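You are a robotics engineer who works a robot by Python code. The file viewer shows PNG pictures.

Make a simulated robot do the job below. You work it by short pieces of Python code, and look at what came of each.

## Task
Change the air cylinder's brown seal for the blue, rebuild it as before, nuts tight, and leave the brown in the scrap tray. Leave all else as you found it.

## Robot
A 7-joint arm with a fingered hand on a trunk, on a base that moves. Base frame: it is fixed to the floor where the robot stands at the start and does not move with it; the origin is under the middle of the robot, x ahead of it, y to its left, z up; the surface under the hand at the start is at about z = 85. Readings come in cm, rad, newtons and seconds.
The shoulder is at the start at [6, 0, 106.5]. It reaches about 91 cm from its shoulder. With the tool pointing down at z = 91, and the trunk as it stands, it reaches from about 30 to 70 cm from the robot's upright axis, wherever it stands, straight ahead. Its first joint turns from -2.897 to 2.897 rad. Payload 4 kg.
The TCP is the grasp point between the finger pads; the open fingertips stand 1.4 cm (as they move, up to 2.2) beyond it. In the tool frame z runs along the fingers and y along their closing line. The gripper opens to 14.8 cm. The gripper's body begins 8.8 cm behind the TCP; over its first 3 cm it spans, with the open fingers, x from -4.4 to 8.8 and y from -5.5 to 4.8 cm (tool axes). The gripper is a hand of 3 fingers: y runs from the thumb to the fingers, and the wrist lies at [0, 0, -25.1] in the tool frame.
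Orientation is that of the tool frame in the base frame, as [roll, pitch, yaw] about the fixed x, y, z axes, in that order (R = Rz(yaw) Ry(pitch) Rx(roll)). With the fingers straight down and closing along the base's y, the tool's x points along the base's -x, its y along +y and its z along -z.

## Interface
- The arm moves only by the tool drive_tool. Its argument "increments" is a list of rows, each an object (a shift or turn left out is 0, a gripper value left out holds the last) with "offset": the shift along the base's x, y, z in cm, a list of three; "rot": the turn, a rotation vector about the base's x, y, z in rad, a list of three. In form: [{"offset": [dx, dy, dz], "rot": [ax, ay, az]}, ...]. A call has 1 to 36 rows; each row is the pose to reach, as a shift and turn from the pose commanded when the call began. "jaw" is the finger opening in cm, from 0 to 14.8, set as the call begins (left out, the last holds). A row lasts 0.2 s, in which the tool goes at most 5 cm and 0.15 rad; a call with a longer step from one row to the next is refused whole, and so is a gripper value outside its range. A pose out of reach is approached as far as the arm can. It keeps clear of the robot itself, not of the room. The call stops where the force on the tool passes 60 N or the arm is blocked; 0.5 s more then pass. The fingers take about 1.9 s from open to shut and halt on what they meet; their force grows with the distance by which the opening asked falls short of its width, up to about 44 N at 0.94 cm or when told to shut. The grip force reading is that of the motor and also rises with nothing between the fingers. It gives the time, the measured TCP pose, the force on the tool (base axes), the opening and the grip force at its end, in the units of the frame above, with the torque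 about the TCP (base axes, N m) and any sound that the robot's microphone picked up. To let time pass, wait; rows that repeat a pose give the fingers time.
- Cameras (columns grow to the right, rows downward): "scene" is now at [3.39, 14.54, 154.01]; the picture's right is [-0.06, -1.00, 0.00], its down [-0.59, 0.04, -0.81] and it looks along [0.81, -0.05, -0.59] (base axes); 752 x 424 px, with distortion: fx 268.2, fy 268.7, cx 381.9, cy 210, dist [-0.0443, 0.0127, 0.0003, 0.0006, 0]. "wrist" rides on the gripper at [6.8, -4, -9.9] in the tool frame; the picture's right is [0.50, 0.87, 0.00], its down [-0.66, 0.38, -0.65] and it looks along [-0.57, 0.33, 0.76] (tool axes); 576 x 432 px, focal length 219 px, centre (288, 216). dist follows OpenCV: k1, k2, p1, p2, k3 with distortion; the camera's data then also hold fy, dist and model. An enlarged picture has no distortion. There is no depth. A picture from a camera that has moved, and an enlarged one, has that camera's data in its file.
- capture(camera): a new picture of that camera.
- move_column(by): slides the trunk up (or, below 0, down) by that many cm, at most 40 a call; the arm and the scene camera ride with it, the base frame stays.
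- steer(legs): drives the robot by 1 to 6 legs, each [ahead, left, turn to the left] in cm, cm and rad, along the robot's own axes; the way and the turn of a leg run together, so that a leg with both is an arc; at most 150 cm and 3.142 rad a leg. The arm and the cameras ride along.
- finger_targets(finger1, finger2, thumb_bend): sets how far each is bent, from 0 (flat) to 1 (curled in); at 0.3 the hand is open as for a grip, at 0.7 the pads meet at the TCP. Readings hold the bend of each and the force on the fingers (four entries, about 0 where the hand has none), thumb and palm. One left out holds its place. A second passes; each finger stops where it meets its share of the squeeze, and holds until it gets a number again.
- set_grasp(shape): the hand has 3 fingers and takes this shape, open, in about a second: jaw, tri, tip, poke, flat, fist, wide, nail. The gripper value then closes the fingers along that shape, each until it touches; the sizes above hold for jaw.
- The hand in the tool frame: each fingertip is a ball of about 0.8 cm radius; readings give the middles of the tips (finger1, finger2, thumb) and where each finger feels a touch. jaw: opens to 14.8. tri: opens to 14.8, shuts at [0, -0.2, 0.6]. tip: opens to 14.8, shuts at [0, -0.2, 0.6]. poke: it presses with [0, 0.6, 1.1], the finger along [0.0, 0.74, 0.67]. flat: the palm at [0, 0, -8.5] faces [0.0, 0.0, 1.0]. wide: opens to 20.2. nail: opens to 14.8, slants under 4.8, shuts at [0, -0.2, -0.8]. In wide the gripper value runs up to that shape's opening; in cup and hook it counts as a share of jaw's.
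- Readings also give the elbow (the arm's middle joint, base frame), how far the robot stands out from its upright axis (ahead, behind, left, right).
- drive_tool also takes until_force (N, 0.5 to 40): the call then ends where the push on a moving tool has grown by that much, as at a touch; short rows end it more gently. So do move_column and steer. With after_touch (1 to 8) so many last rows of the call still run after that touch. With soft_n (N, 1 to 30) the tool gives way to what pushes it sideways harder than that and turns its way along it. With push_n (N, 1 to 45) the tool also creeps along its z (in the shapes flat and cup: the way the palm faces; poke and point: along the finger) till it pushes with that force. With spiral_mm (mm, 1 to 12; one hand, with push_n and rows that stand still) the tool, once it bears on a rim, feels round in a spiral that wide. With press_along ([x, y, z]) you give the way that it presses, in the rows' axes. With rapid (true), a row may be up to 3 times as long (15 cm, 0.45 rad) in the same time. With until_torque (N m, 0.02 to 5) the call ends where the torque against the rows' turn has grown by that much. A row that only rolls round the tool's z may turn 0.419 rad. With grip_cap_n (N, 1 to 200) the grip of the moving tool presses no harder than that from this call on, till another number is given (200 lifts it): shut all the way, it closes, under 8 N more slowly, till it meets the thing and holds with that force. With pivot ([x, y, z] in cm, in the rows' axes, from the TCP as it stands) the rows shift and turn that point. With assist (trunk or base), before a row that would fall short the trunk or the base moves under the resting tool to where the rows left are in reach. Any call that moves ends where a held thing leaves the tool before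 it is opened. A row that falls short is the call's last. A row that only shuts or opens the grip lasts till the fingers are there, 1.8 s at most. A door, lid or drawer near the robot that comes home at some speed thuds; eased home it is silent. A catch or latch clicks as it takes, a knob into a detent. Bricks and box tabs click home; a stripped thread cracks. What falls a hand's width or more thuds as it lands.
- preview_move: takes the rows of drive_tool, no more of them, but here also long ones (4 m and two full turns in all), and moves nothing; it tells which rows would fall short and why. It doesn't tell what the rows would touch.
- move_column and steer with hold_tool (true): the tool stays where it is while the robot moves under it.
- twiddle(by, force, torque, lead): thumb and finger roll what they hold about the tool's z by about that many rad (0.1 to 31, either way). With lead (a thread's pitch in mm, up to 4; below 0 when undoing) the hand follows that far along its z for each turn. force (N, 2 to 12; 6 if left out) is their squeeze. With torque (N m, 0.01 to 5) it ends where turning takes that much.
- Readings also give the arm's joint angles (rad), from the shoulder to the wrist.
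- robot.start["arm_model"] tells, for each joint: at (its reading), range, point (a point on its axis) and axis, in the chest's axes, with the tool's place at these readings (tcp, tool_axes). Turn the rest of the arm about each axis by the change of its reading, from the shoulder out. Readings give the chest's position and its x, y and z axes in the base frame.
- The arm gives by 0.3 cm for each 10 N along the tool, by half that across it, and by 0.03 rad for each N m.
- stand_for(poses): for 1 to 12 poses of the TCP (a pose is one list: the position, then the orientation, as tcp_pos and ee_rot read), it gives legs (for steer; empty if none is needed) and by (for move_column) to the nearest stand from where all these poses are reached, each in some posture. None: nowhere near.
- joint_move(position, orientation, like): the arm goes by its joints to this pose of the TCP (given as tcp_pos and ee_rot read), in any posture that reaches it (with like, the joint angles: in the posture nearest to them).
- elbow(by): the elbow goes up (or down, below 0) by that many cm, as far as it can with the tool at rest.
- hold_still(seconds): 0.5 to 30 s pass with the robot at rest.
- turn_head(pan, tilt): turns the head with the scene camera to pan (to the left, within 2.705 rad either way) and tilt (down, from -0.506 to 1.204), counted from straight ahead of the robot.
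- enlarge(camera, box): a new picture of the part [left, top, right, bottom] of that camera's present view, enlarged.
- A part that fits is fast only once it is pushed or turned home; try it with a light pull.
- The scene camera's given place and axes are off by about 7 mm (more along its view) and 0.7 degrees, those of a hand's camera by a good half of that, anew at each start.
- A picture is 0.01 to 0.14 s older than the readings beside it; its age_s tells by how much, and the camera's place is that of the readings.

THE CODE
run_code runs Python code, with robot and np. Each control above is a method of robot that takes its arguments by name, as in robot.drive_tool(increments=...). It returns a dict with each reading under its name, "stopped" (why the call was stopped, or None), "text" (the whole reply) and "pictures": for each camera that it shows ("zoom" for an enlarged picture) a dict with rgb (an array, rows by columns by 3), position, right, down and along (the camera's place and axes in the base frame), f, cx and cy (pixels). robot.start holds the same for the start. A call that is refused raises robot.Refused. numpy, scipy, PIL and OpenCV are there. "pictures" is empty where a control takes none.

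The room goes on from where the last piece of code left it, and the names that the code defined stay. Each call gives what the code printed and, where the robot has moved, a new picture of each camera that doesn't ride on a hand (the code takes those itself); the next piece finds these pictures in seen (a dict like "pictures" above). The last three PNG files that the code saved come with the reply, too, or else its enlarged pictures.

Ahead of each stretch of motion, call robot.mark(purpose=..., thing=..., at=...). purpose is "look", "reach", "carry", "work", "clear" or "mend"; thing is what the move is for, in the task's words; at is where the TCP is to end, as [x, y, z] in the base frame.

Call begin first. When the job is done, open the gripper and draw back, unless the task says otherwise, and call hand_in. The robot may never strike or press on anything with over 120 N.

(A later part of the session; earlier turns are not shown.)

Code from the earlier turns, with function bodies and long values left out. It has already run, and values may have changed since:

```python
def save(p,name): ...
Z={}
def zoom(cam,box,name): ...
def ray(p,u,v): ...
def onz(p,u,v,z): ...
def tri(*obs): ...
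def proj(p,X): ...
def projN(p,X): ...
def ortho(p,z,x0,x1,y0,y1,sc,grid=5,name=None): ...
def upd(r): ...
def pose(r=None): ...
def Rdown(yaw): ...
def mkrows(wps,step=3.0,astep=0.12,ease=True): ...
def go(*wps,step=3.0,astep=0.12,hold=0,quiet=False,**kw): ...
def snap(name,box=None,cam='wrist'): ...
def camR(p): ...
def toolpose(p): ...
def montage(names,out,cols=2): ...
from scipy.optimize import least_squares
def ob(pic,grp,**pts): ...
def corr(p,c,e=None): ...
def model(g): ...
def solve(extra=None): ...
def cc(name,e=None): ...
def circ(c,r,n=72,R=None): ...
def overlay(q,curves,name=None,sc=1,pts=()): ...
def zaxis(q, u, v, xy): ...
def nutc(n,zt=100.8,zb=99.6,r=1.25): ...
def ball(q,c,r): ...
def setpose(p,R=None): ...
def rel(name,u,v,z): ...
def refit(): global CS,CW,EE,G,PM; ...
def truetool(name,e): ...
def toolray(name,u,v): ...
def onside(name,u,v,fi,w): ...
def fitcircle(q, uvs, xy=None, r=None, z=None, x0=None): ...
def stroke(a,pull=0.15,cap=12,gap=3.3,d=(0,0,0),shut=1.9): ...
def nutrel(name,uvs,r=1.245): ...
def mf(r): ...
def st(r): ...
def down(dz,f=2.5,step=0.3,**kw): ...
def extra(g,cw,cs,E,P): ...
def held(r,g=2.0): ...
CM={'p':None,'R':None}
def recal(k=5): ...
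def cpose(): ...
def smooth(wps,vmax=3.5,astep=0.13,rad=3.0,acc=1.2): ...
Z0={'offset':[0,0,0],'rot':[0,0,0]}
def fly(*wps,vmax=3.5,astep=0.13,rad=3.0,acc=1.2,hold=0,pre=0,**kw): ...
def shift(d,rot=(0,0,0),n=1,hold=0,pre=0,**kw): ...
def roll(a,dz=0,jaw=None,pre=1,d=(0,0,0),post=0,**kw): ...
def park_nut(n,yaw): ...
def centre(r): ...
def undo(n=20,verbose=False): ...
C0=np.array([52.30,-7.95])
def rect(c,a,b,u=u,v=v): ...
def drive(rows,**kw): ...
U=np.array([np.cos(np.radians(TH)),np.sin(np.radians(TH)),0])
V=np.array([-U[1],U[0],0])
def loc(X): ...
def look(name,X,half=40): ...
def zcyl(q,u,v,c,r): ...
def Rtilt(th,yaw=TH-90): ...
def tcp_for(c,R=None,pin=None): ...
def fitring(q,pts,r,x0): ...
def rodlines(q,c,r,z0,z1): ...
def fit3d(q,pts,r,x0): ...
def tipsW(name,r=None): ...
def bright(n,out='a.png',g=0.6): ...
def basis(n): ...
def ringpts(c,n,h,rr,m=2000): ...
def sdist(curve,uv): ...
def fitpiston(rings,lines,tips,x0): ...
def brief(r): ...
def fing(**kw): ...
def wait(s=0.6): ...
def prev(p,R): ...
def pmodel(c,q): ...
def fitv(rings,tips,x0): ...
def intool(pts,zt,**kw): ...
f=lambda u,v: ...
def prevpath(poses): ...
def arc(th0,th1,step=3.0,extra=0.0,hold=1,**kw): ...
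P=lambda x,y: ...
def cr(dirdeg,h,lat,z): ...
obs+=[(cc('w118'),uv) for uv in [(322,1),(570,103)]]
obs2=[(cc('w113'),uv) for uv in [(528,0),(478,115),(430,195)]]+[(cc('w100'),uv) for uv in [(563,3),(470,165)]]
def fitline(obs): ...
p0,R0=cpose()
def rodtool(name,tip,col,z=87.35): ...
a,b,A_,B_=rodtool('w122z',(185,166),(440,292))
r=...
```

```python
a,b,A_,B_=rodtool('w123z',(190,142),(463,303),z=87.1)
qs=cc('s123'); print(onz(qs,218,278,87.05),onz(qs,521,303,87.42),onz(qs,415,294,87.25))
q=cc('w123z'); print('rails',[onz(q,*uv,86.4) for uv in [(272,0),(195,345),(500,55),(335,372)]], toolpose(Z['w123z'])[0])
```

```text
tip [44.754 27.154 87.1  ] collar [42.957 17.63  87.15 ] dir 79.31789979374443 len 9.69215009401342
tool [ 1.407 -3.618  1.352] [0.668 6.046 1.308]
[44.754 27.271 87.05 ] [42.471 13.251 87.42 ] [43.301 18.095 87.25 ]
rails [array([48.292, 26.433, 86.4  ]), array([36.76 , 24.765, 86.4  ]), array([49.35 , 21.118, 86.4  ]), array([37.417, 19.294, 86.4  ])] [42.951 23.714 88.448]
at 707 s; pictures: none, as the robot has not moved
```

```python
RC=Rdown(79.8-270)
robot.mark(purpose='mend',thing='piston',at=[44.2,23.6,86.7])
r=fly(([44.2,23.6,88.2],RC),([44.2,23.6,87.1],RC),vmax=0.8,acc=0.6,rad=0.4,astep=0.08)
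r=down(0.8,f=3.0,step=0.2); st(r)
z=snap('w124z',[160,90,420,285]); s=snap('s124',[305,255,395,330],cam='scene')
```

```text
t 708.0 pos [44.26, 23.75, 87.15] cmd [44.2 23.6 87.1] rot [3.141, -0.003, -0.176] F [0.7, -0.2, -0.1] None gap 5.65 [0.0, 0.0, 0.0, 0.0, 0.1, 0.0] stop 
t 709.2 pos [44.32, 23.87, 86.91] cmd [44.2 23.6 86.9] rot [3.141, -0.003, -0.176] F [0.6, -0.1, 1.0] None gap 5.64 [0.4, 0.6, 0.0, 0.0, 0.0, 0.0] stop stopped in row 3: the force on the tool changed by as much as was aske
mean None tips [[2.26, 1.34, 0.62], [-2.26, 1.32, 0.57], [-0.07, -5.39, 0.61]] touch [[2.15, 1.61, 1.5], [-2.22, 1.22, 1.48], None]
at 709 s; pictures: scene, w124z.png, s124.png
```

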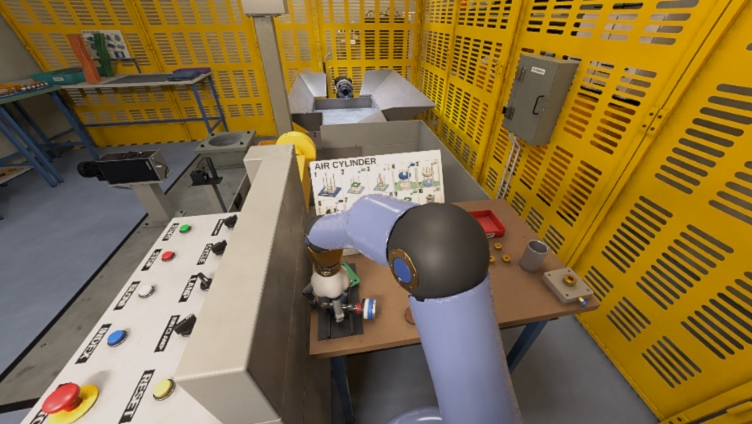

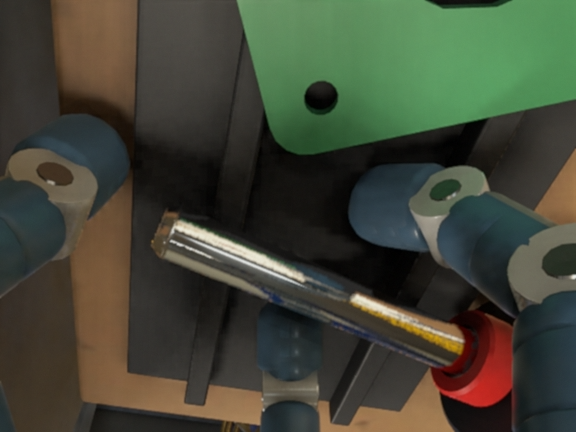

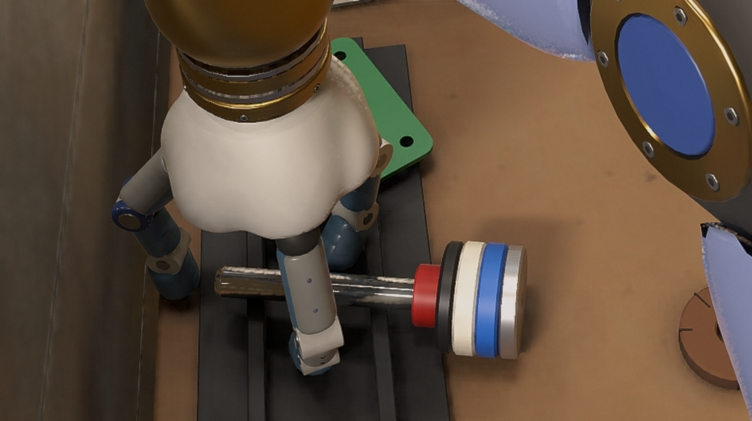

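```python
r=shift([-0.05,0,0.02],grip_cap_n=30)
r=fing(finger1=0.69,finger2=0.69)
z=snap('w125z',[160,90,420,285]); s=snap('s125',[305,255,395,330],cam='scene')
```

```text
t 710.0 pos [44.29, 23.88, 86.95] cmd [44.2 23.6 86.9] rot [3.141, -0.001, -0.176] F [-0.2, -0.4, 1.8] None gap 5.64 [0.0, 0.9, 0.1, 0.0, 0.0, 0.1] stop stopped in row 1: the held thing left the tool; the commanded pose is 
[0.68, 0.67, 0.45] [[1.0, 0.67, 0.71], [-1.11, 0.55, 0.8], [-0.07, -5.39, 0.61]] [1.3, 2.2, 0.1, 0.0, 0.0, 0.0] [[0.77, 0.45, 0.9], [-0.91, 0.59, 1.21], None] [ 0.33 -0.21  1.64] [0.0, 0.9, 1.3] []
at 712 s; pictures: scene, w125z.png, s125.png
```

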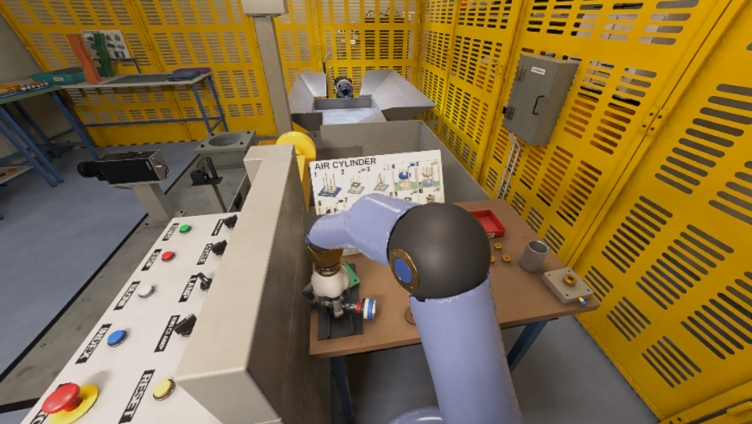

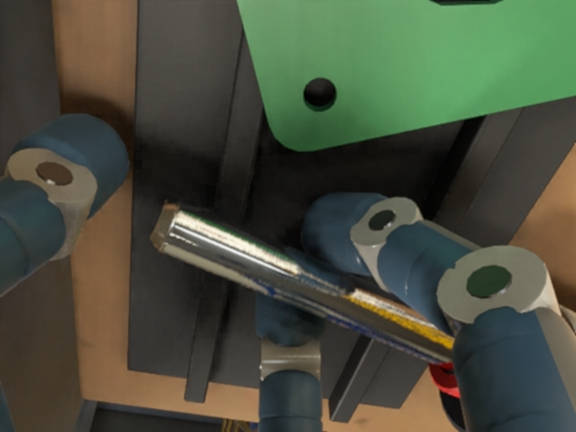

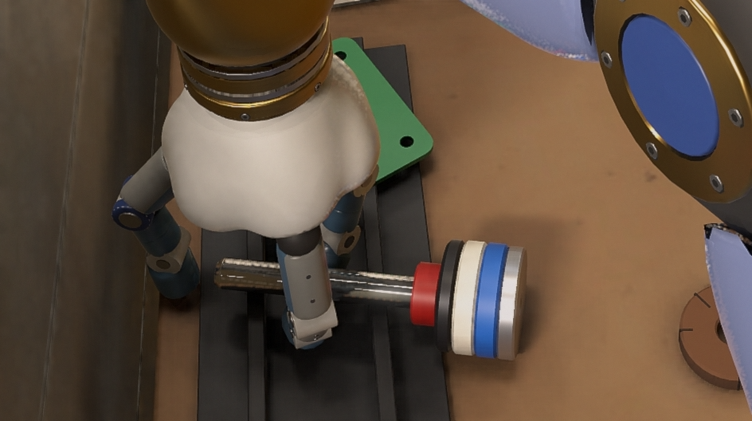

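```python
ua=np.radians(80.3); u=np.array([np.cos(ua),np.sin(ua),0]); PR=np.array([42.42,13.3,85.0]); zz=np.array([0,0,1.0])
p0,R0=cpose(); MPT=np.array([0,0.5,0.7]); M0=p0+R0.apply(MPT); rel0=M0-PR; print(rel0@u,rel0[2],rel0@np.cross(zz,u))
LAT0=(rel0@np.cross(zz,u))*np.cross(zz,u); HC=rel0@u; DC=rel0[2]
def crad(th):
    t=np.radians(th); return PR+LAT0*0.5+HC*(np.cos(t)*u+np.sin(t)*zz)+DC*(-np.sin(t)*u+np.cos(t)*zz)-RC.apply(MPT)
def carc(ths,hold=0,**kw):
    p0,_=cpose(); rows=[{'offset':list(map(float,crad(t)-p0))} for t in ths]; rows+=[rows[-1]]*hold
    r=drive(rows,**kw); brief(r); st(r); return r
robot.mark(purpose='mend',thing='piston',at=list(map(float,crad(66))))
r=carc([1,3,6,9.5,13,17,21,25,29,33,36.5,40,42.5,44,45],hold=1)
z=snap('w126z',[160,90,460,315]); s=snap('s126',[315,245,415,330],cam='scene')
```

```text
9.952675865708812 1.1999999999999886 -0.014748297709443529
t 714.7 pos [43.85, 21.9, 91.74] cmd [43.88 21.76 91.63] rot [3.141, -0.003, -0.176] F [-0.4, 0.6, -1.0] None gap 4.48 [0.4, 0.6, 0.0, 0.1, 0.0, 0.1] stop stopped in row 11: the held thing left the tool; the commanded pose is
mean None tips [[0.95, 0.48, 0.66], [-0.88, 0.52, 0.73], [-0.07, -5.39, 0.61]] touch [[0.46, 0.88, -0.09], [-0.68, 0.9, 0.01], None]
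at 715 s; pictures: scene, w126z.png, s126.png
```

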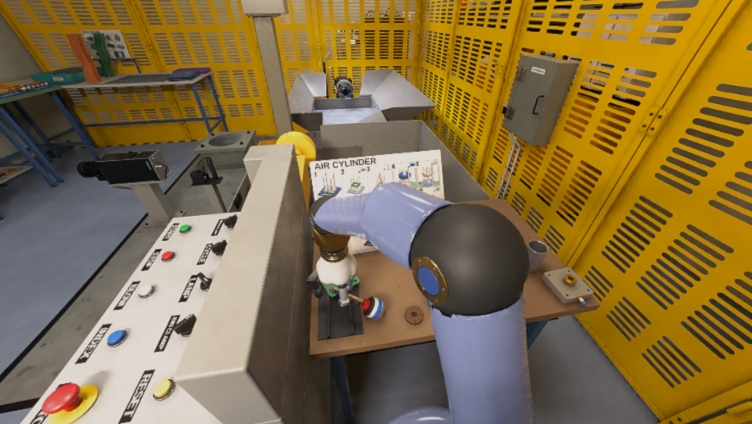

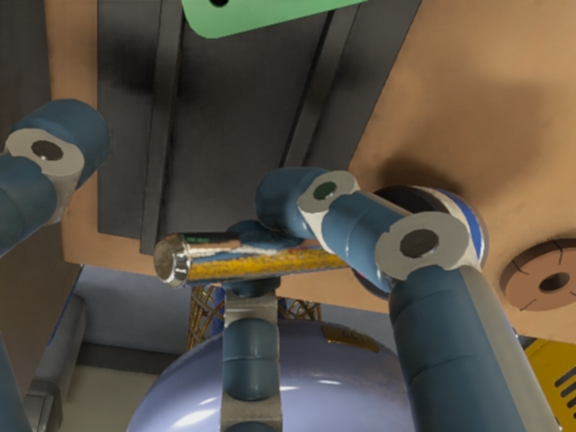

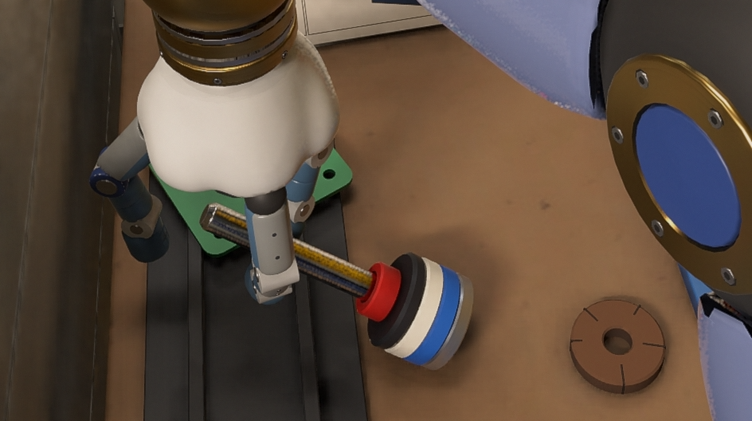

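```python
r=carc([32,35,38.5,42,45.5,48.5,51,52.5,53],hold=1)
z=snap('w127z',[160,90,460,315]); s=snap('s127',[315,245,415,330],cam='scene')
```

```text
t 716.2 pos [43.54, 20.61, 93.22] cmd [43.66 20.47 93.08] rot [3.141, -0.003, -0.176] F [-0.3, 0.5, 0.5] None gap 4.56 [0.1, 0.4, 0.0, 0.1, 0.0, 0.1] stop stopped in row 6: the held thing left the tool; the commanded pose is 
mean None tips [[0.94, 0.61, 0.68], [-0.85, 0.57, 0.64], [-0.07, -5.39, 0.61]] touch [None, [-0.64, 0.86, 0.02], None]
at 716 s; pictures: scene, w127z.png, s127.png
```

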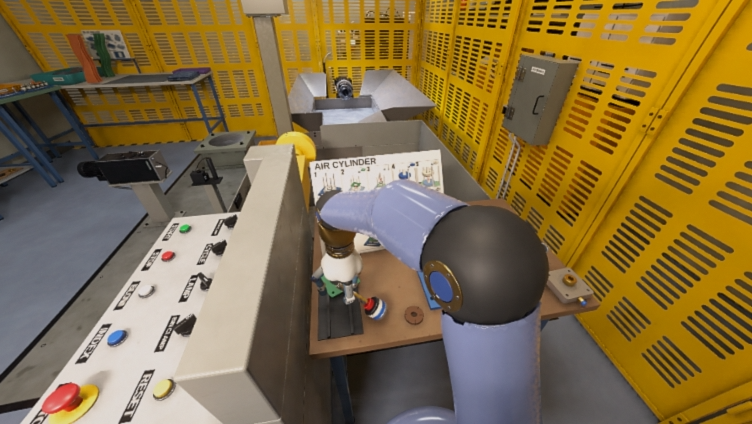

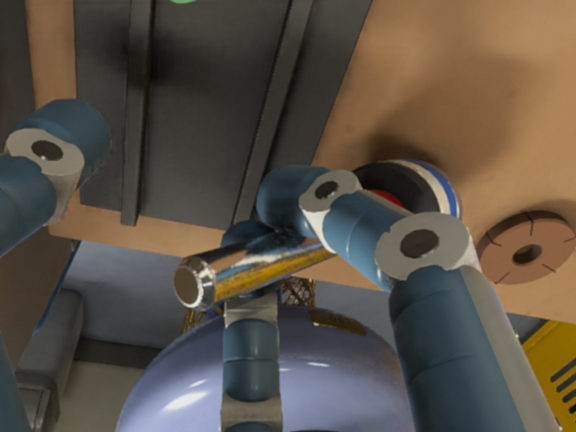

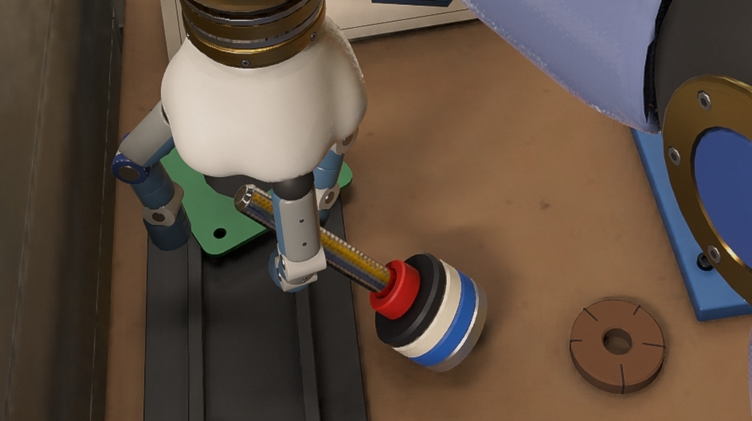

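```python
def thnow():
    T=np.arange(0,90,0.1); return T[np.argmin([np.linalg.norm(crad(t)-CM['p']) for t in T])]
plan=[45,48,51,53.5,55.2,56.6,57.8,59,60.2,61.4,62.6,63.8,65,66]
for k in range(4):
    t=thnow(); rest=[x for x in plan if x>t+0.5]; print('theta',t)
    if not rest: break
    r=carc(rest,hold=2)
    if not r['stopped']: break
z=snap('w128'); s=snap('s128',[315,245,415,330],cam='scene')
```

```text
theta 40.6
t 719.5 pos [42.98, 16.96, 95.51] cmd [43.01 16.7  95.28] rot [3.141, -0.003, -0.176] F [-0.1, -0.4, 0.1] [-0.05  0.1  -0.04] gap 4.49 [0.0, 0.1, 0.0, 0.1, 0.1, 0.0] stop 
mean [-0.05  0.1  -0.04] tips [[0.89, 0.55, 0.61], [-0.82, 0.49, 0.54], [-0.07, -5.39, 0.61]] touch None
at 720 s; pictures: scene, w128.png, s128.png
```

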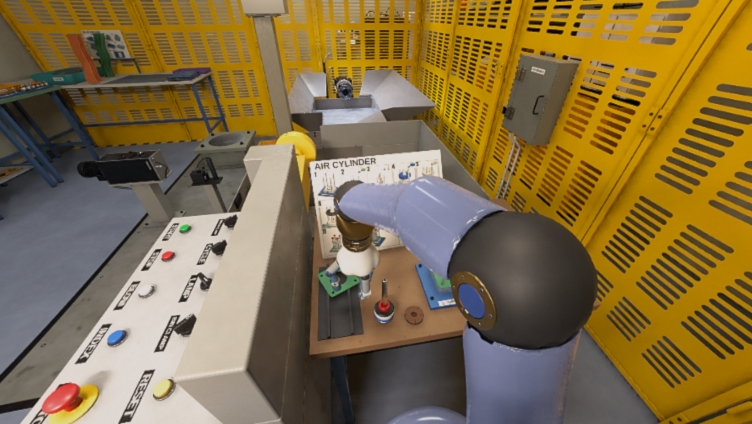

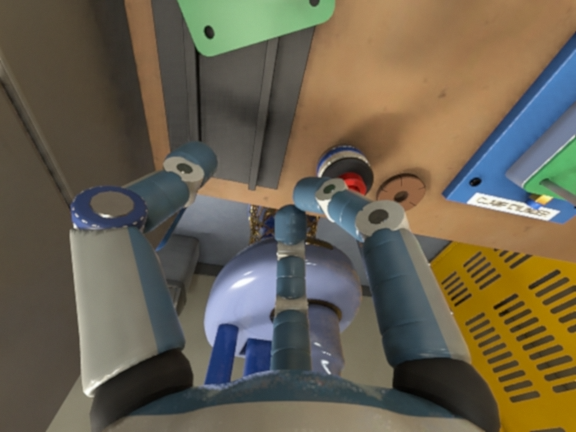

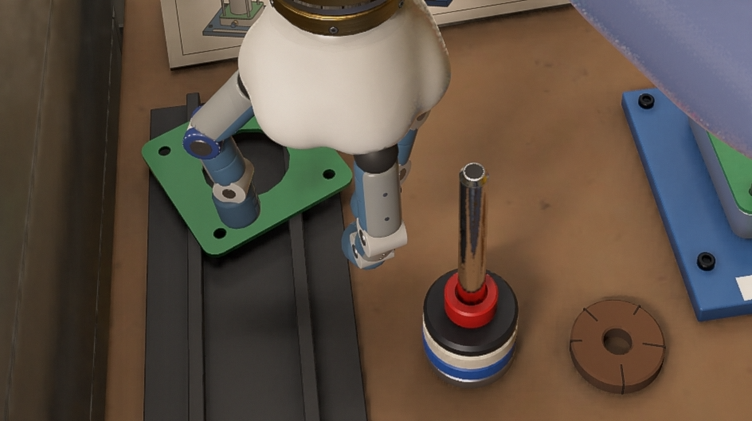

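```python
qs=cc('s128'); T_=onz(qs,473,172,99.0); print(T_, onz(qs,470,386,85.0))
RP=Rdown(-114); p0,R0=cpose()
robot.mark(purpose='reach',thing='piston',at=[float(T_[0]),float(T_[1]),97.8])
r=fly(([p0[0],p0[1]+0.2,102.5],R0),([T_[0]-0.1,T_[1]+0.05,102.8],RP),([T_[0]-0.1,T_[1]+0.05,100.8],RP),jaw=3.4,vmax=3,rad=2,hold=1); st(r)
z=look('w129z',[T_[0],T_[1],99.0],half=40); p=snap('w129')
```

```text
[42.321 11.196 99.   ] [39.984 11.326 85.   ]
t 723.1 pos [42.11, 11.3, 100.86] cmd [ 42.22  11.25 100.8 ] rot [3.138, -0.002, 1.156] F [1.1, -0.2, 1.1] None gap 3.35 [0.0, 0.1, 0.0, 0.0, 0.0, 0.0] stop 
mean None tips [[2.25, 1.2, 0.6], [-2.17, 1.22, 0.56], [0.01, -2.46, 0.57]] touch None
at 723 s; pictures: scene, w129z.png, w129.png
```

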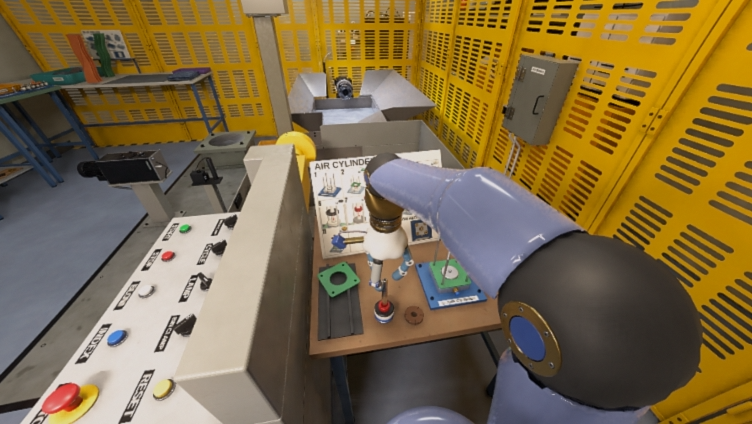

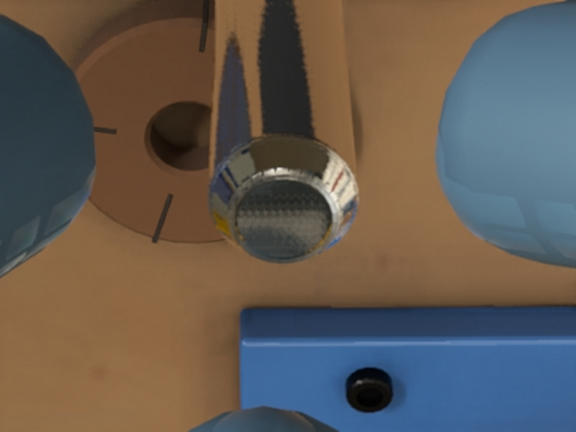

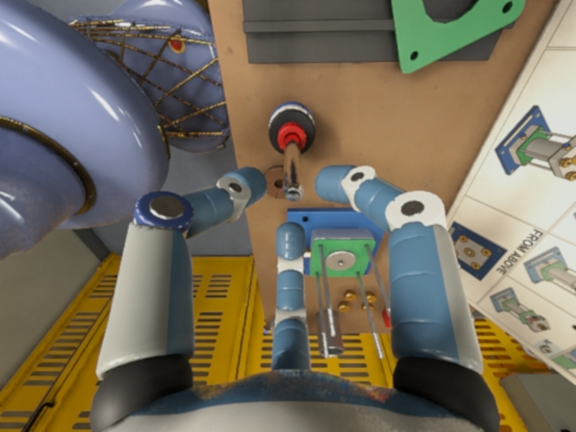

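```python
def toolxy(name,uv,z):
    pt,Rt_=toolpose(Z[name]); return Rt_.inv().apply(onz(cc(name),*uv,z)-pt),pt
g,pt=toolxy('w85z',(287,233),99.0); print('good grip',g,pt)
n_,pt=toolxy('w129z',(284,221),99.0); print('now',n_,pt)
GOOD=g[:2]-[-0.02,-0.03]; d=RP.apply([*(n_[:2]-GOOD),0]); print(d)
p0,_=cpose()
r=fly([p0[0]+d[0],p0[1]+d[1],97.85],vmax=1.2,acc=0.6,hold=2); st(r)
z=snap('w130z',[252,195,332,255])
```

```text
good grip [-0.023  0.052 -0.848] [36.395 11.341 98.151]
now [-0.048  0.281  1.927] [ 42.067  11.303 100.927]
[ 0.164 -0.122  0.   ]
t 724.6 pos [42.24, 11.29, 98.05] cmd [42.38 11.12 97.85] rot [3.138, -0.002, 1.156] F [0.6, -0.1, -0.3] [-0.14  0.27 -0.1 ] gap 3.35 [0.0, 0.1, 0.0, 0.0, 0.0, 0.0] stop 
mean [-0.14  0.27 -0.1 ] tips [[2.25, 1.2, 0.6], [-2.17, 1.22, 0.56], [0.01, -2.46, 0.57]] touch None
at 725 s; pictures: scene, w130z.png
```

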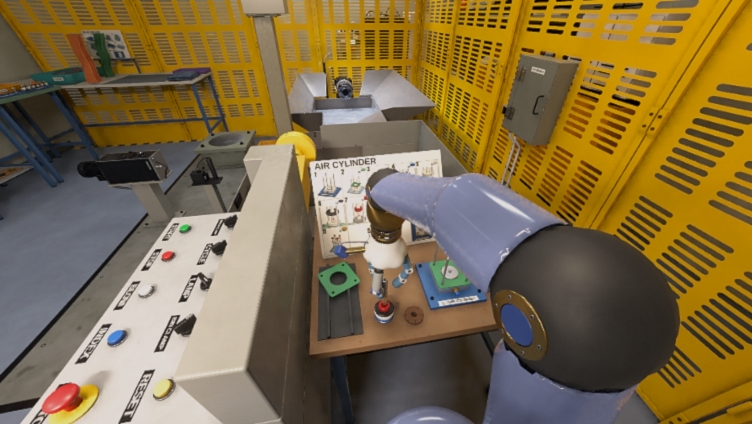

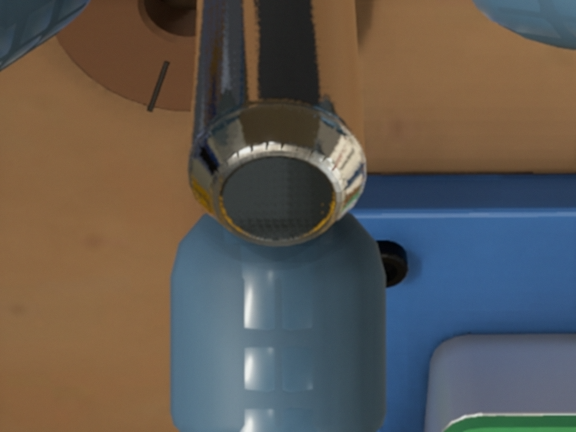

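```python
n_,pt=toolxy('w130z',(277,197),99.0); print('now',n_,pt, n_[:2]-GOOD)
d=RP.apply([*(n_[:2]-GOOD),0]); print(d)
if np.linalg.norm(d)<0.16:
    r=drive([{'offset':[float(d[0]),float(d[1]),0]}]*4,jaw=0.8,grip_cap_n=30); brief(r); st(r); print(centre(r),r['finger_force'])
    z=snap('w131z',[252,195,332,255])
```

```text
now [ 0.042 -0.006 -0.927] [42.177 11.087 98.073] [ 0.045 -0.088]
[-0.062  0.077 -0.   ]
t 725.9 pos [42.11, 11.33, 98.05] cmd [42.32 11.2  97.85] rot [3.138, -0.002, 1.156] F [-0.5, 0.0, -0.3] [0.42 0.01 0.59] gap 1.18 [23.3, 23.6, 0.0, 0.0, 23.7, 0.0] stop 
mean [0.42 0.01 0.59] tips [[1.05, 0.62, 0.54], [-1.03, 0.63, 0.49], [0.01, -1.07, 0.54]] touch [[0.63, 0.33, 0.49], [-0.58, 0.46, 0.5], [-0.02, -0.66, 0.42]]
[ 0.035 -0.029  0.   ] 21.8
at 726 s; pictures: scene, w131z.png
```

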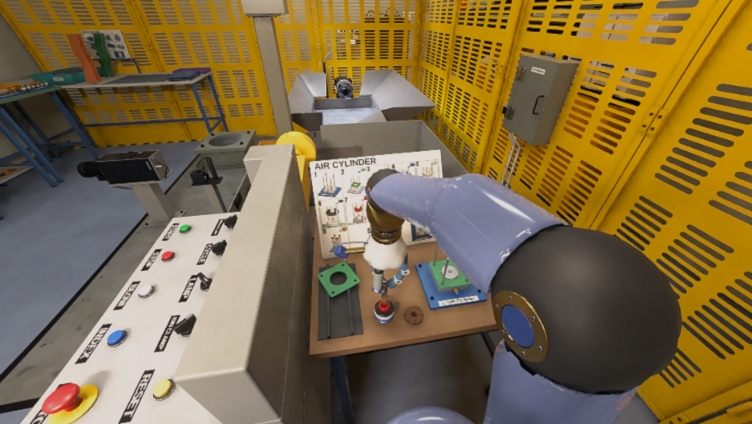

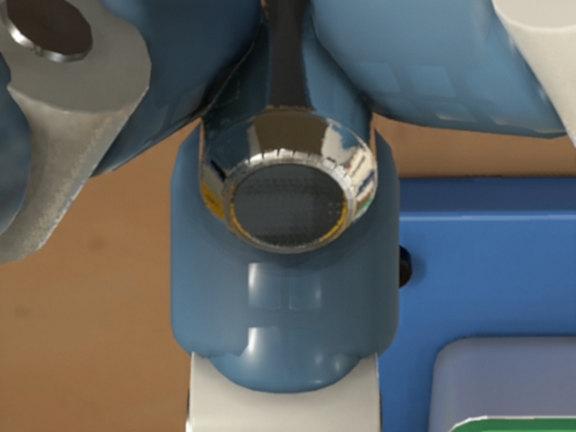

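```python
r=drive([Z0]*3,jaw=1.11); brief(r); st(r); print(centre(r),r['finger_force'])
z=snap('w132a',[252,195,332,255])
if 7<min(r['finger forces'][0],r['finger forces'][1],r['finger forces'][4])<16:
    robot.mark(purpose='carry',thing='piston',at=[52.3,-7.95,102.2])
    rows=[{'offset':[0,0,z]} for z in (0.15,0.4,0.7,0.9,0.9,0.9,0.9)]
    r=drive(rows); brief(r); st(r); print(centre(r))
    z=snap('w132z',[252,195,332,255]); p=snap('w132')
```

```text
t 727.0 pos [42.18, 11.43, 98.18] cmd [42.32 11.2  97.85] rot [3.138, -0.003, 1.156] F [0.4, -0.8, 2.6] [0.17 0.15 1.14] gap 1.06 [2.3, 2.3, 0.1, 0.0, 2.7, 0.0] stop 
mean [0.17 0.15 1.14] tips [[1.27, 0.7, 0.62], [-1.16, 0.65, 0.56], [-0.06, -1.33, 0.58]] touch [[0.63, 0.37, 0.63], [-0.64, 0.34, 0.59], [0.05, -0.59, 0.64]]
[ 0.087 -0.037  0.   ] 0.1
at 727 s; pictures: scene, w132a.png
```

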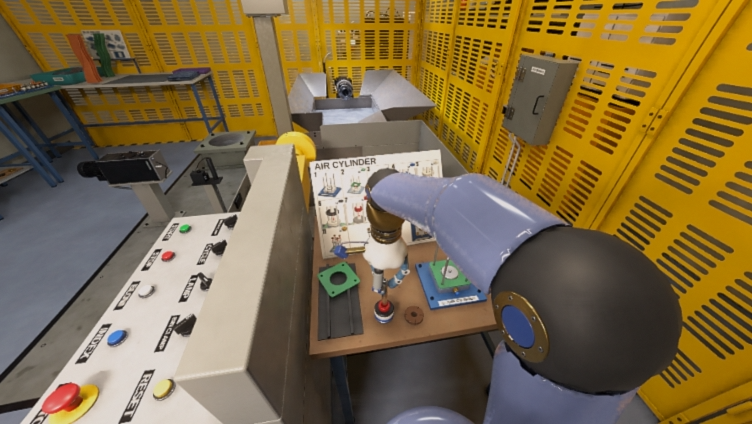

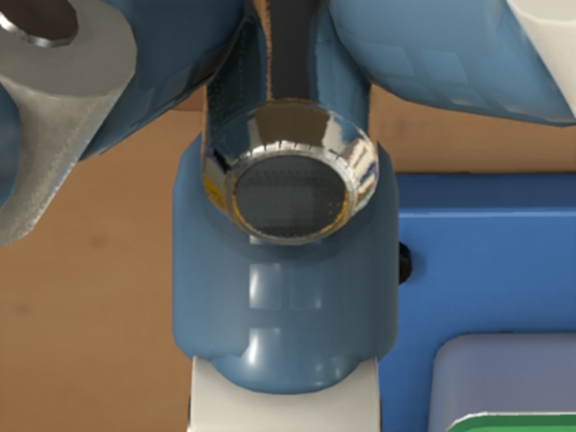

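```python
r=drive([Z0]*3,jaw=0.75,grip_cap_n=12); brief(r); st(r); print(centre(r),r['finger_force'])
z=snap('w132a',[252,195,332,255])
if 7<min(r['finger forces'][0],r['finger forces'][1],r['finger forces'][4])<16:
    robot.mark(purpose='carry',thing='piston',at=[52.3,-7.95,102.2])
    rows=[{'offset':[0,0,z]} for z in (0.15,0.4,0.7,0.9,0.9,0.9,0.9)]
    r=drive(rows); brief(r); st(r); print(centre(r))
    z=snap('w132z',[252,195,332,255]); p=snap('w132')
```

```text
t 728.5 pos [42.23, 11.39, 98.14] cmd [42.32 11.2  97.85] rot [3.138, -0.002, 1.156] F [-0.7, -0.8, 1.2] [ 0.25 -0.15  1.01] gap 1.06 [10.0, 11.0, 0.1, 0.0, 10.9, 0.0] stop 
mean [ 0.25 -0.15  1.01] tips [[1.06, 0.62, 0.52], [-1.08, 0.75, 0.54], [0.04, -1.24, 0.52]] touch [[0.62, 0.46, 0.53], [-0.61, 0.42, 0.49], [-0.04, -0.55, 0.45]]
[ 0.129 -0.041  0.   ] 11.9
t 730.0 pos [42.25, 11.34, 98.56] cmd [42.32 11.2  98.75] rot [3.138, -0.002, 1.156] F [-0.2, 0.5, -4.5] [-0.03 -0.03 -4.  ] gap 1.07 [9.6, 9.9, 0.0, 0.0, 10.0, 0.0] stop 
mean [-0.03 -0.03 -4.  ] tips [[1.06, 0.62, 0.52], [-1.15, 0.64, 0.51], [0.04, -1.24, 0.52]] touch [[0.65, 0.32, 0.48], [-0.57, 0.27, 0.51], [0.06, -0.7, 0.49]]
[0.007 0.054 0.   ]
at 730 s; pictures: scene, w132a.png, w132z.png, w132.png
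```

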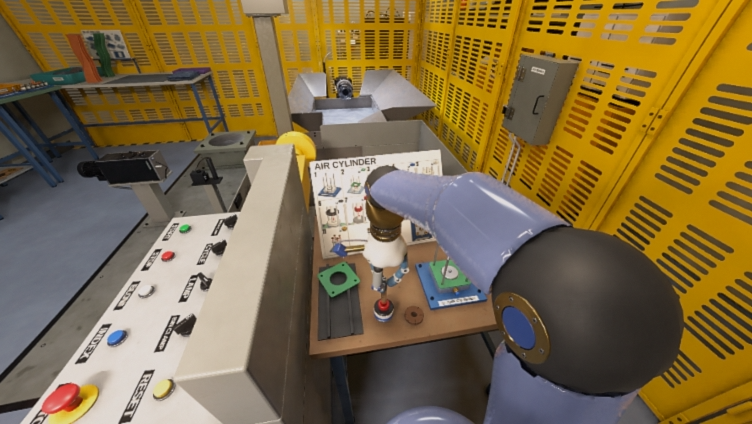

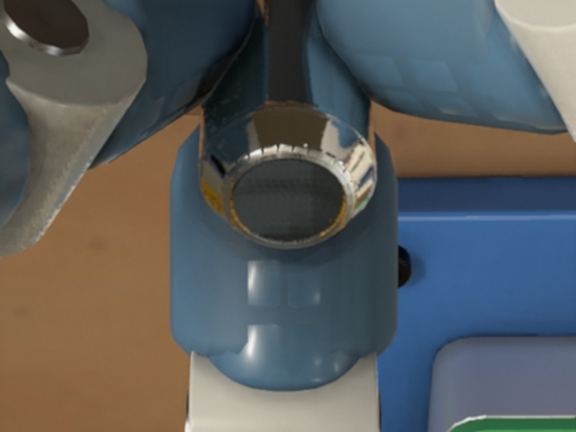

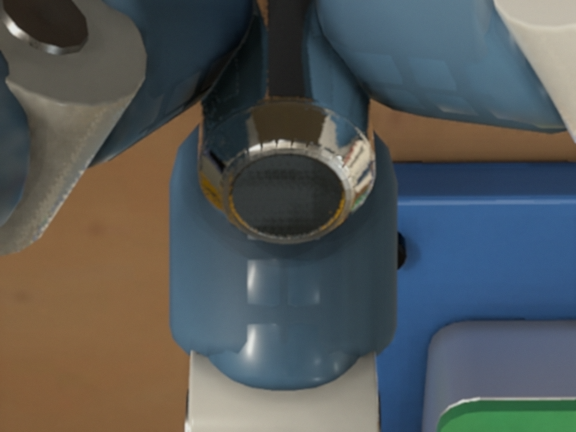

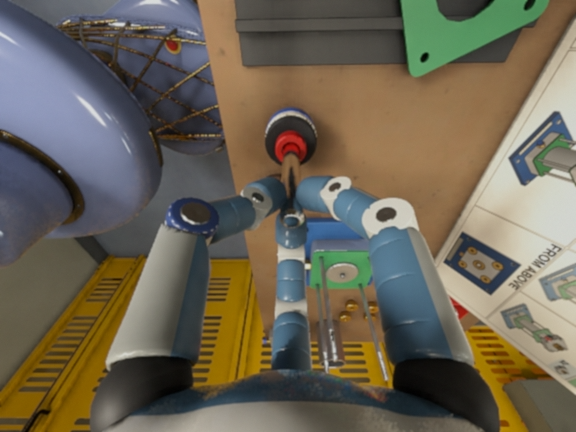

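```python
C0v=np.array(C0[:2]); print(C0,U,V)
a=C0v+13*V[:2]; b=C0v+7.3*V[:2]
r=fly([a[0]-2.5,a[1]+1.5,100.0],[a[0],a[1]-0.5,104.0],[b[0],b[1],104.0],vmax=1.6,acc=0.45,rad=2.5,hold=2); st(r); print(centre(r))
z=snap('w133t',[252,195,332,255]); z=snap('w133z',[215,90,375,210]); s=snap('s133',[405,235,495,315],cam='scene')
```

```text
[52.3  -7.95] [0.994 0.112 0.   ] [-0.112  0.994  0.   ]
t 733.3 pos [51.38, -0.63, 104.05] cmd [ 51.48  -0.7  104.  ] rot [3.138, -0.003, 1.156] F [0.3, 0.0, -4.1] [-0.18 -0.02 -4.17] gap 1.06 [9.5, 9.7, 0.1, 0.0, 10.1, 0.0] stop 
mean [-0.18 -0.02 -4.17] tips [[1.06, 0.62, 0.52], [-1.15, 0.64, 0.51], [0.05, -1.26, 0.69]] touch [[0.59, 0.28, 0.51], [-0.64, 0.25, 0.46], [0.02, -0.64, 0.5]]
[ 0.011 -0.026  0.   ]
at 733 s; pictures: scene, w133t.png, w133z.png, s133.png
```

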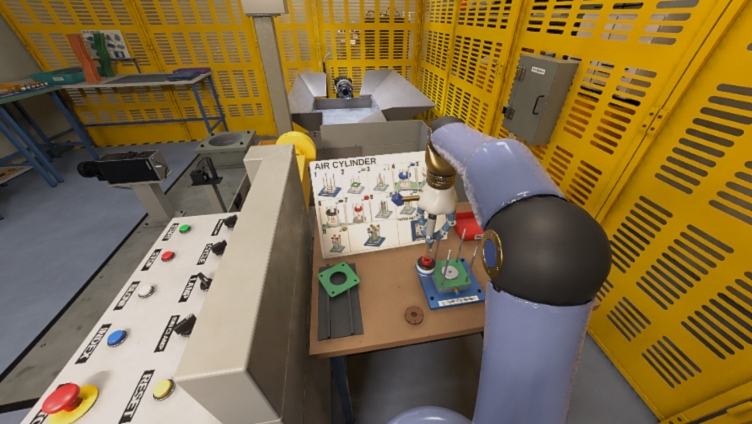

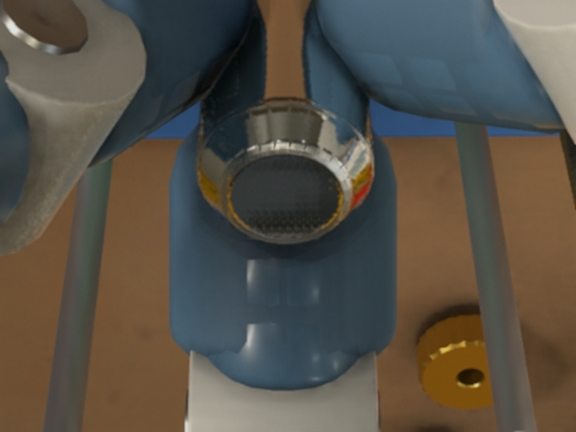

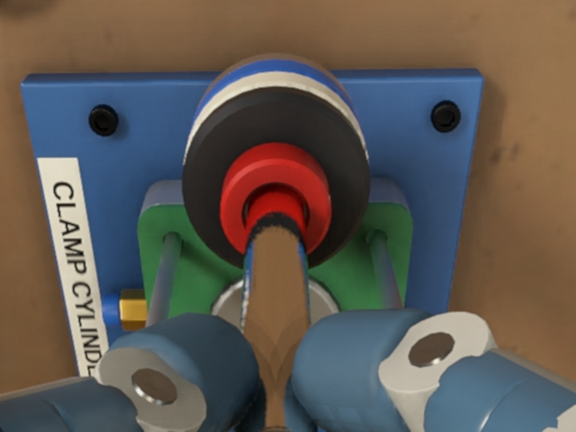

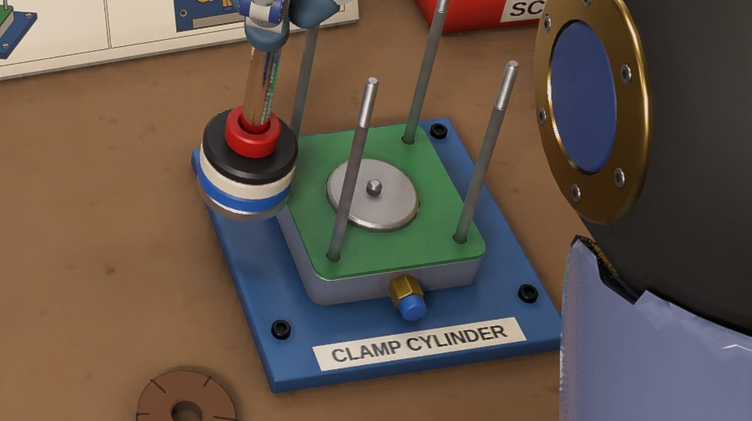

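```python
q=cc('w133z'); pt,Rt_=toolpose(Z['w133z']); zb=pt[2]-13.15
(cr_,rr,_),f=fitcircle(q,[(221,205),(235,170),(275,155),(315,170),(331,205),(318,240),(232,238)],z=zb+4.5,x0=[51.4,-0.7,1.3]); print('collar',cr_,rr,f,pt, cr_-pt[:2])
sb=(onz(q,173,238,88.65)+onz(q,377,236,88.65))/2; print('stud mid',sb, 'centre est',sb-3.5*V)
qs=cc('s133'); PINS=onz(qs,373,184,89.85); print('pin scene',PINS,'studs',[onz(qs,*uv,88.65) for uv in [(333,257),(460,239),(408,141)]])
cen=sb-3.5*V; d=cen[:2]-cr_; print(d)
p0,_=cpose()
r=fly([p0[0]+d[0],p0[1]+d[1],103.9],vmax=1.2,acc=0.4,hold=2,until_force=4); st(r)
z=snap('w134z',[235,90,347,174]); s=snap('s134',[425,250,475,292],cam='scene')
```

```text
collar [51.303 -0.562] 1.3455580628298307 [-0.     0.029 -0.023 -0.006  0.012  0.002 -0.013] [ 51.179  -0.773 103.973] [0.123 0.21 ]
stud mid [51.754 -4.423 88.65 ] centre est [52.147 -7.901 88.65 ]
pin scene [52.082 -7.861 89.85 ] studs [array([48.366, -4.957, 88.65 ]), array([ 49.165, -11.939,  88.65 ]), array([ 56.095, -11.13 ,  88.65 ])]
[ 0.844 -7.339]
t 737.0 pos [52.22, -7.86, 103.95] cmd [ 52.32  -8.04 103.9 ] rot [3.138, -0.003, 1.156] F [0.5, -0.5, -4.2] [-0.22 -0.38 -4.19] gap 1.06 [9.4, 9.6, 0.0, 0.1, 10.2, 0.0] stop 
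mean [-0.22 -0.38 -4.19] tips [[1.06, 0.62, 0.52], [-1.03, 0.72, 0.5], [-0.03, -1.28, 0.47]] touch [[0.6, 0.23, 0.47], [-0.6, 0.36, 0.39], [-0.02, -0.74, 0.53]]
at 737 s; pictures: scene, w134z.png, s134.png
```

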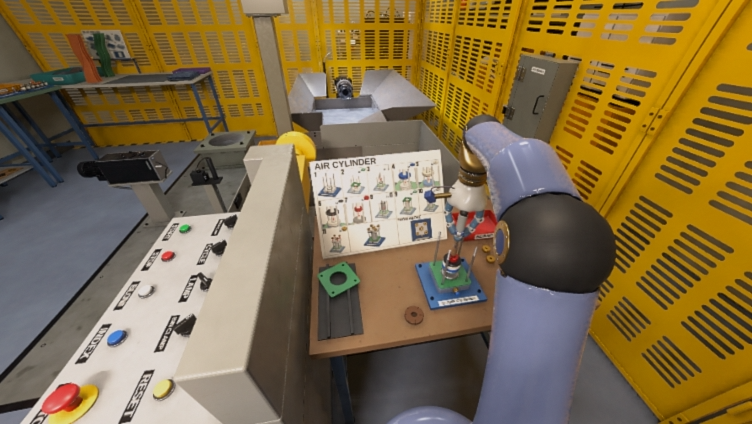

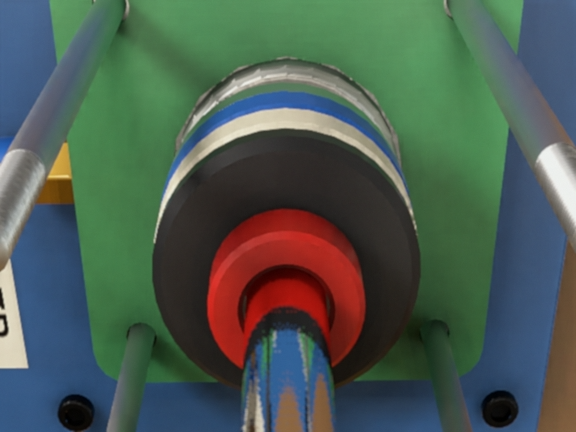

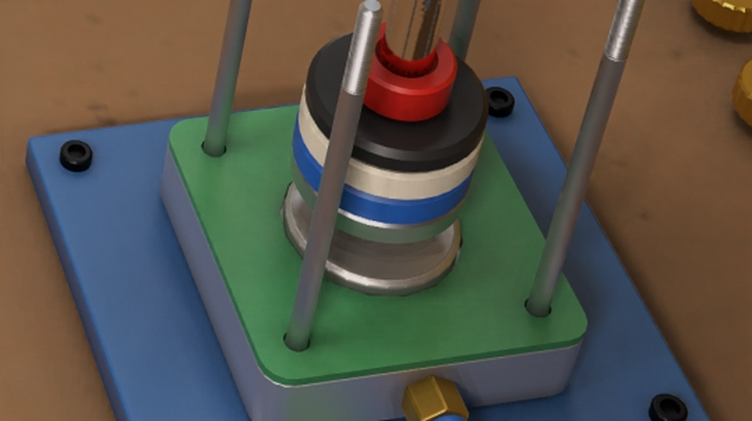

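```python
q=cc('w134z'); pt,Rt_=toolpose(Z['w134z']); zb=pt[2]-13.15; print(pt,zb)
S4=np.array([onz(q,*uv,88.65) for uv in [(112,8),(462,5),(141,336),(435,333)]]); cen=S4.mean(0); print('centre wrist',cen)
(cr_,rr,_),f=fitcircle(q,[(207,300),(222,258),(250,238),(286,231),(322,238),(351,258),(366,298),(352,345),(222,345)],z=zb+4.45,x0=[52.2,-7.9,1.3]); print('collar',cr_,rr,f)
(cf,rr,_),f=fitcircle(q,[(195,135),(225,98),(255,85),(287,80),(320,85),(352,100),(382,135)],z=zb+0.1,r=2.42,x0=[52.2,-7.9]); print('flange',cf,f)
qs=cc('s134'); S3=np.array([onz(qs,*uv,88.65) for uv in [(214,149),(538,308)]]); print('centre scene',S3.mean(0))
(cf2,rr,_),f=fitcircle(qs,[(340,229),(362,238),(385,241),(410,240),(430,235),(450,221),(462,205)],z=zb+0.1,r=2.42,x0=[52.2,-7.9]); print('flange scene',cf2,f)
print(cen[:2]-cr_,cen[:2]-cf,S3.mean(0)[:2]-cf2)
```

```text
[ 52.078  -7.846 103.987] 90.83706959910175
centre wrist [52.214 -7.944 88.65 ]
collar [52.151 -7.817] 1.3634995505063339 [ 0.018  0.035 -0.005 -0.036 -0.02   0.025  0.016 -0.007 -0.026]
flange [52.177 -7.709] [-0.095  0.031  0.026  0.032  0.019  0.007 -0.077]
centre scene [52.26  -8.047 88.65 ]
flange scene [52.214 -7.789] [-0.002  0.026 -0.01  -0.014  0.003 -0.017  0.023]
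[ 0.063 -0.127] [ 0.038 -0.235] [ 0.046 -0.258]
at 737 s; pictures: none, as the robot has not moved
```

```python
rows=[{'offset':[0.05,-0.22,-0.3]},{'offset':[0.05,-0.22,-0.55]}]+[{'offset':[0.05,-0.22,-0.55-0.17*(k+1)]} for k in range(9)]
r=drive(rows,until_force=3.5); brief(r); st(r)
z=snap('w135z',[235,90,347,174]); s=snap('s135',[425,250,475,292],cam='scene'); print(toolpose(z)[0])
```

```text
t 739.7 pos [52.28, -8.15, 102.34] cmd [ 52.37  -8.26 102.34] rot [3.139, -0.003, 1.156] F [0.5, -0.6, -3.4] None gap 1.06 [9.6, 9.8, 0.0, 0.1, 10.6, 0.0] stop stopped in row 11: the force on the tool changed by as much as was ask
mean None tips [[1.06, 0.62, 0.52], [-1.03, 0.72, 0.5], [-0.03, -1.28, 0.47]] touch [[0.58, 0.25, 0.47], [-0.6, 0.32, 0.61], [-0.01, -0.67, 0.53]]
[ 52.207  -8.241 102.36 ]
at 740 s; pictures: scene, w135z.png, s135.png
```

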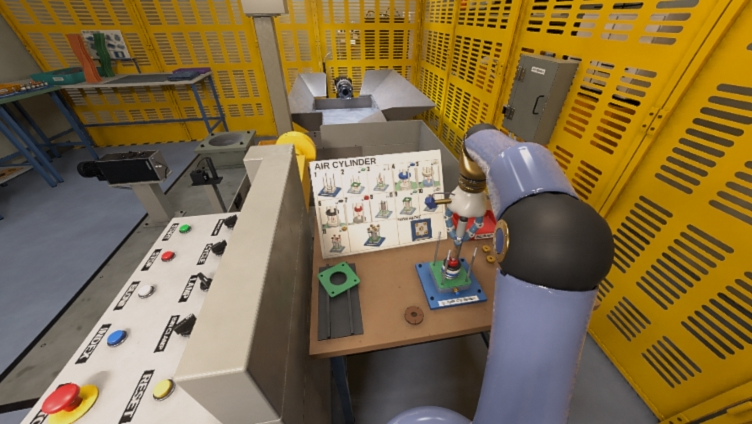

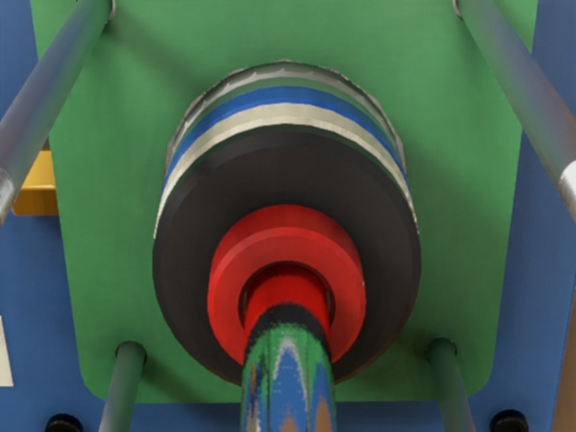

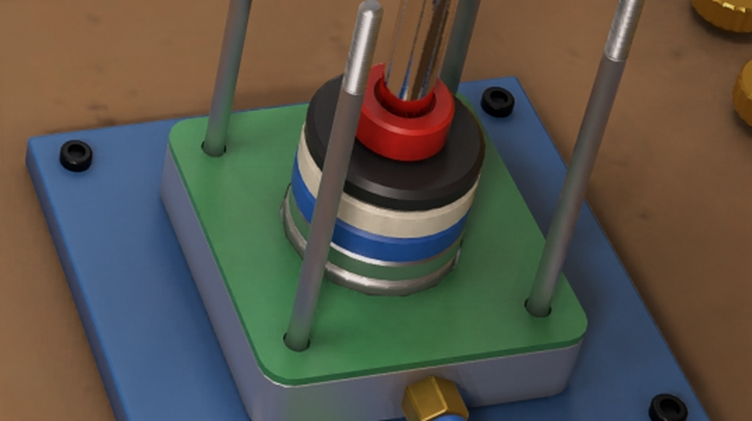

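```python
robot.mark(purpose='work',thing='piston',at=[52.37,-8.26,102.0])
r=shift([0,0,-0.55],n=4,hold=2); st(r)
s=snap('s136',[425,250,475,292],cam='scene')
robot.mark(purpose='clear',thing='piston',at=[52.37,-8.26,106])
r=shift([0,0,0.35],n=1,jaw=4.0,hold=1); st(r)
z=snap('w136z',[235,90,347,240]); s=snap('s136b',[415,225,495,300],cam='scene')
```

```text
t 741.0 pos [52.21, -7.98, 102.3] cmd [ 52.37  -8.26 101.79] rot [3.136, -0.004, 1.155] F [0.1, 2.6, 7.6] [-0.63  1.51  6.95] gap 1.08 [12.1, 10.9, 0.1, 0.0, 12.9, 0.0] stop 
mean [-0.63  1.51  6.95] tips [[1.06, 0.62, 0.52], [-0.96, 0.73, 0.49], [-0.03, -1.28, 0.47]] touch [[0.64, 0.29, 0.5], [-0.56, 0.46, 0.46], [-0.01, -0.66, 0.56]]
t 741.9 pos [52.11, -8.08, 102.2] cmd [ 52.37  -8.26 102.14] rot [3.141, -0.005, 1.156] F [-0.8, -0.4, 0.5] None gap 1.73 [0.0, 0.0, 0.0, 0.1, 0.0, 0.0] stop 
mean None tips [[1.44, 0.82, 0.56], [-1.32, 0.77, 0.48], [0.05, -1.49, 0.62]] touch None
at 742 s; pictures: scene, s136.png, w136z.png, s136b.png
```

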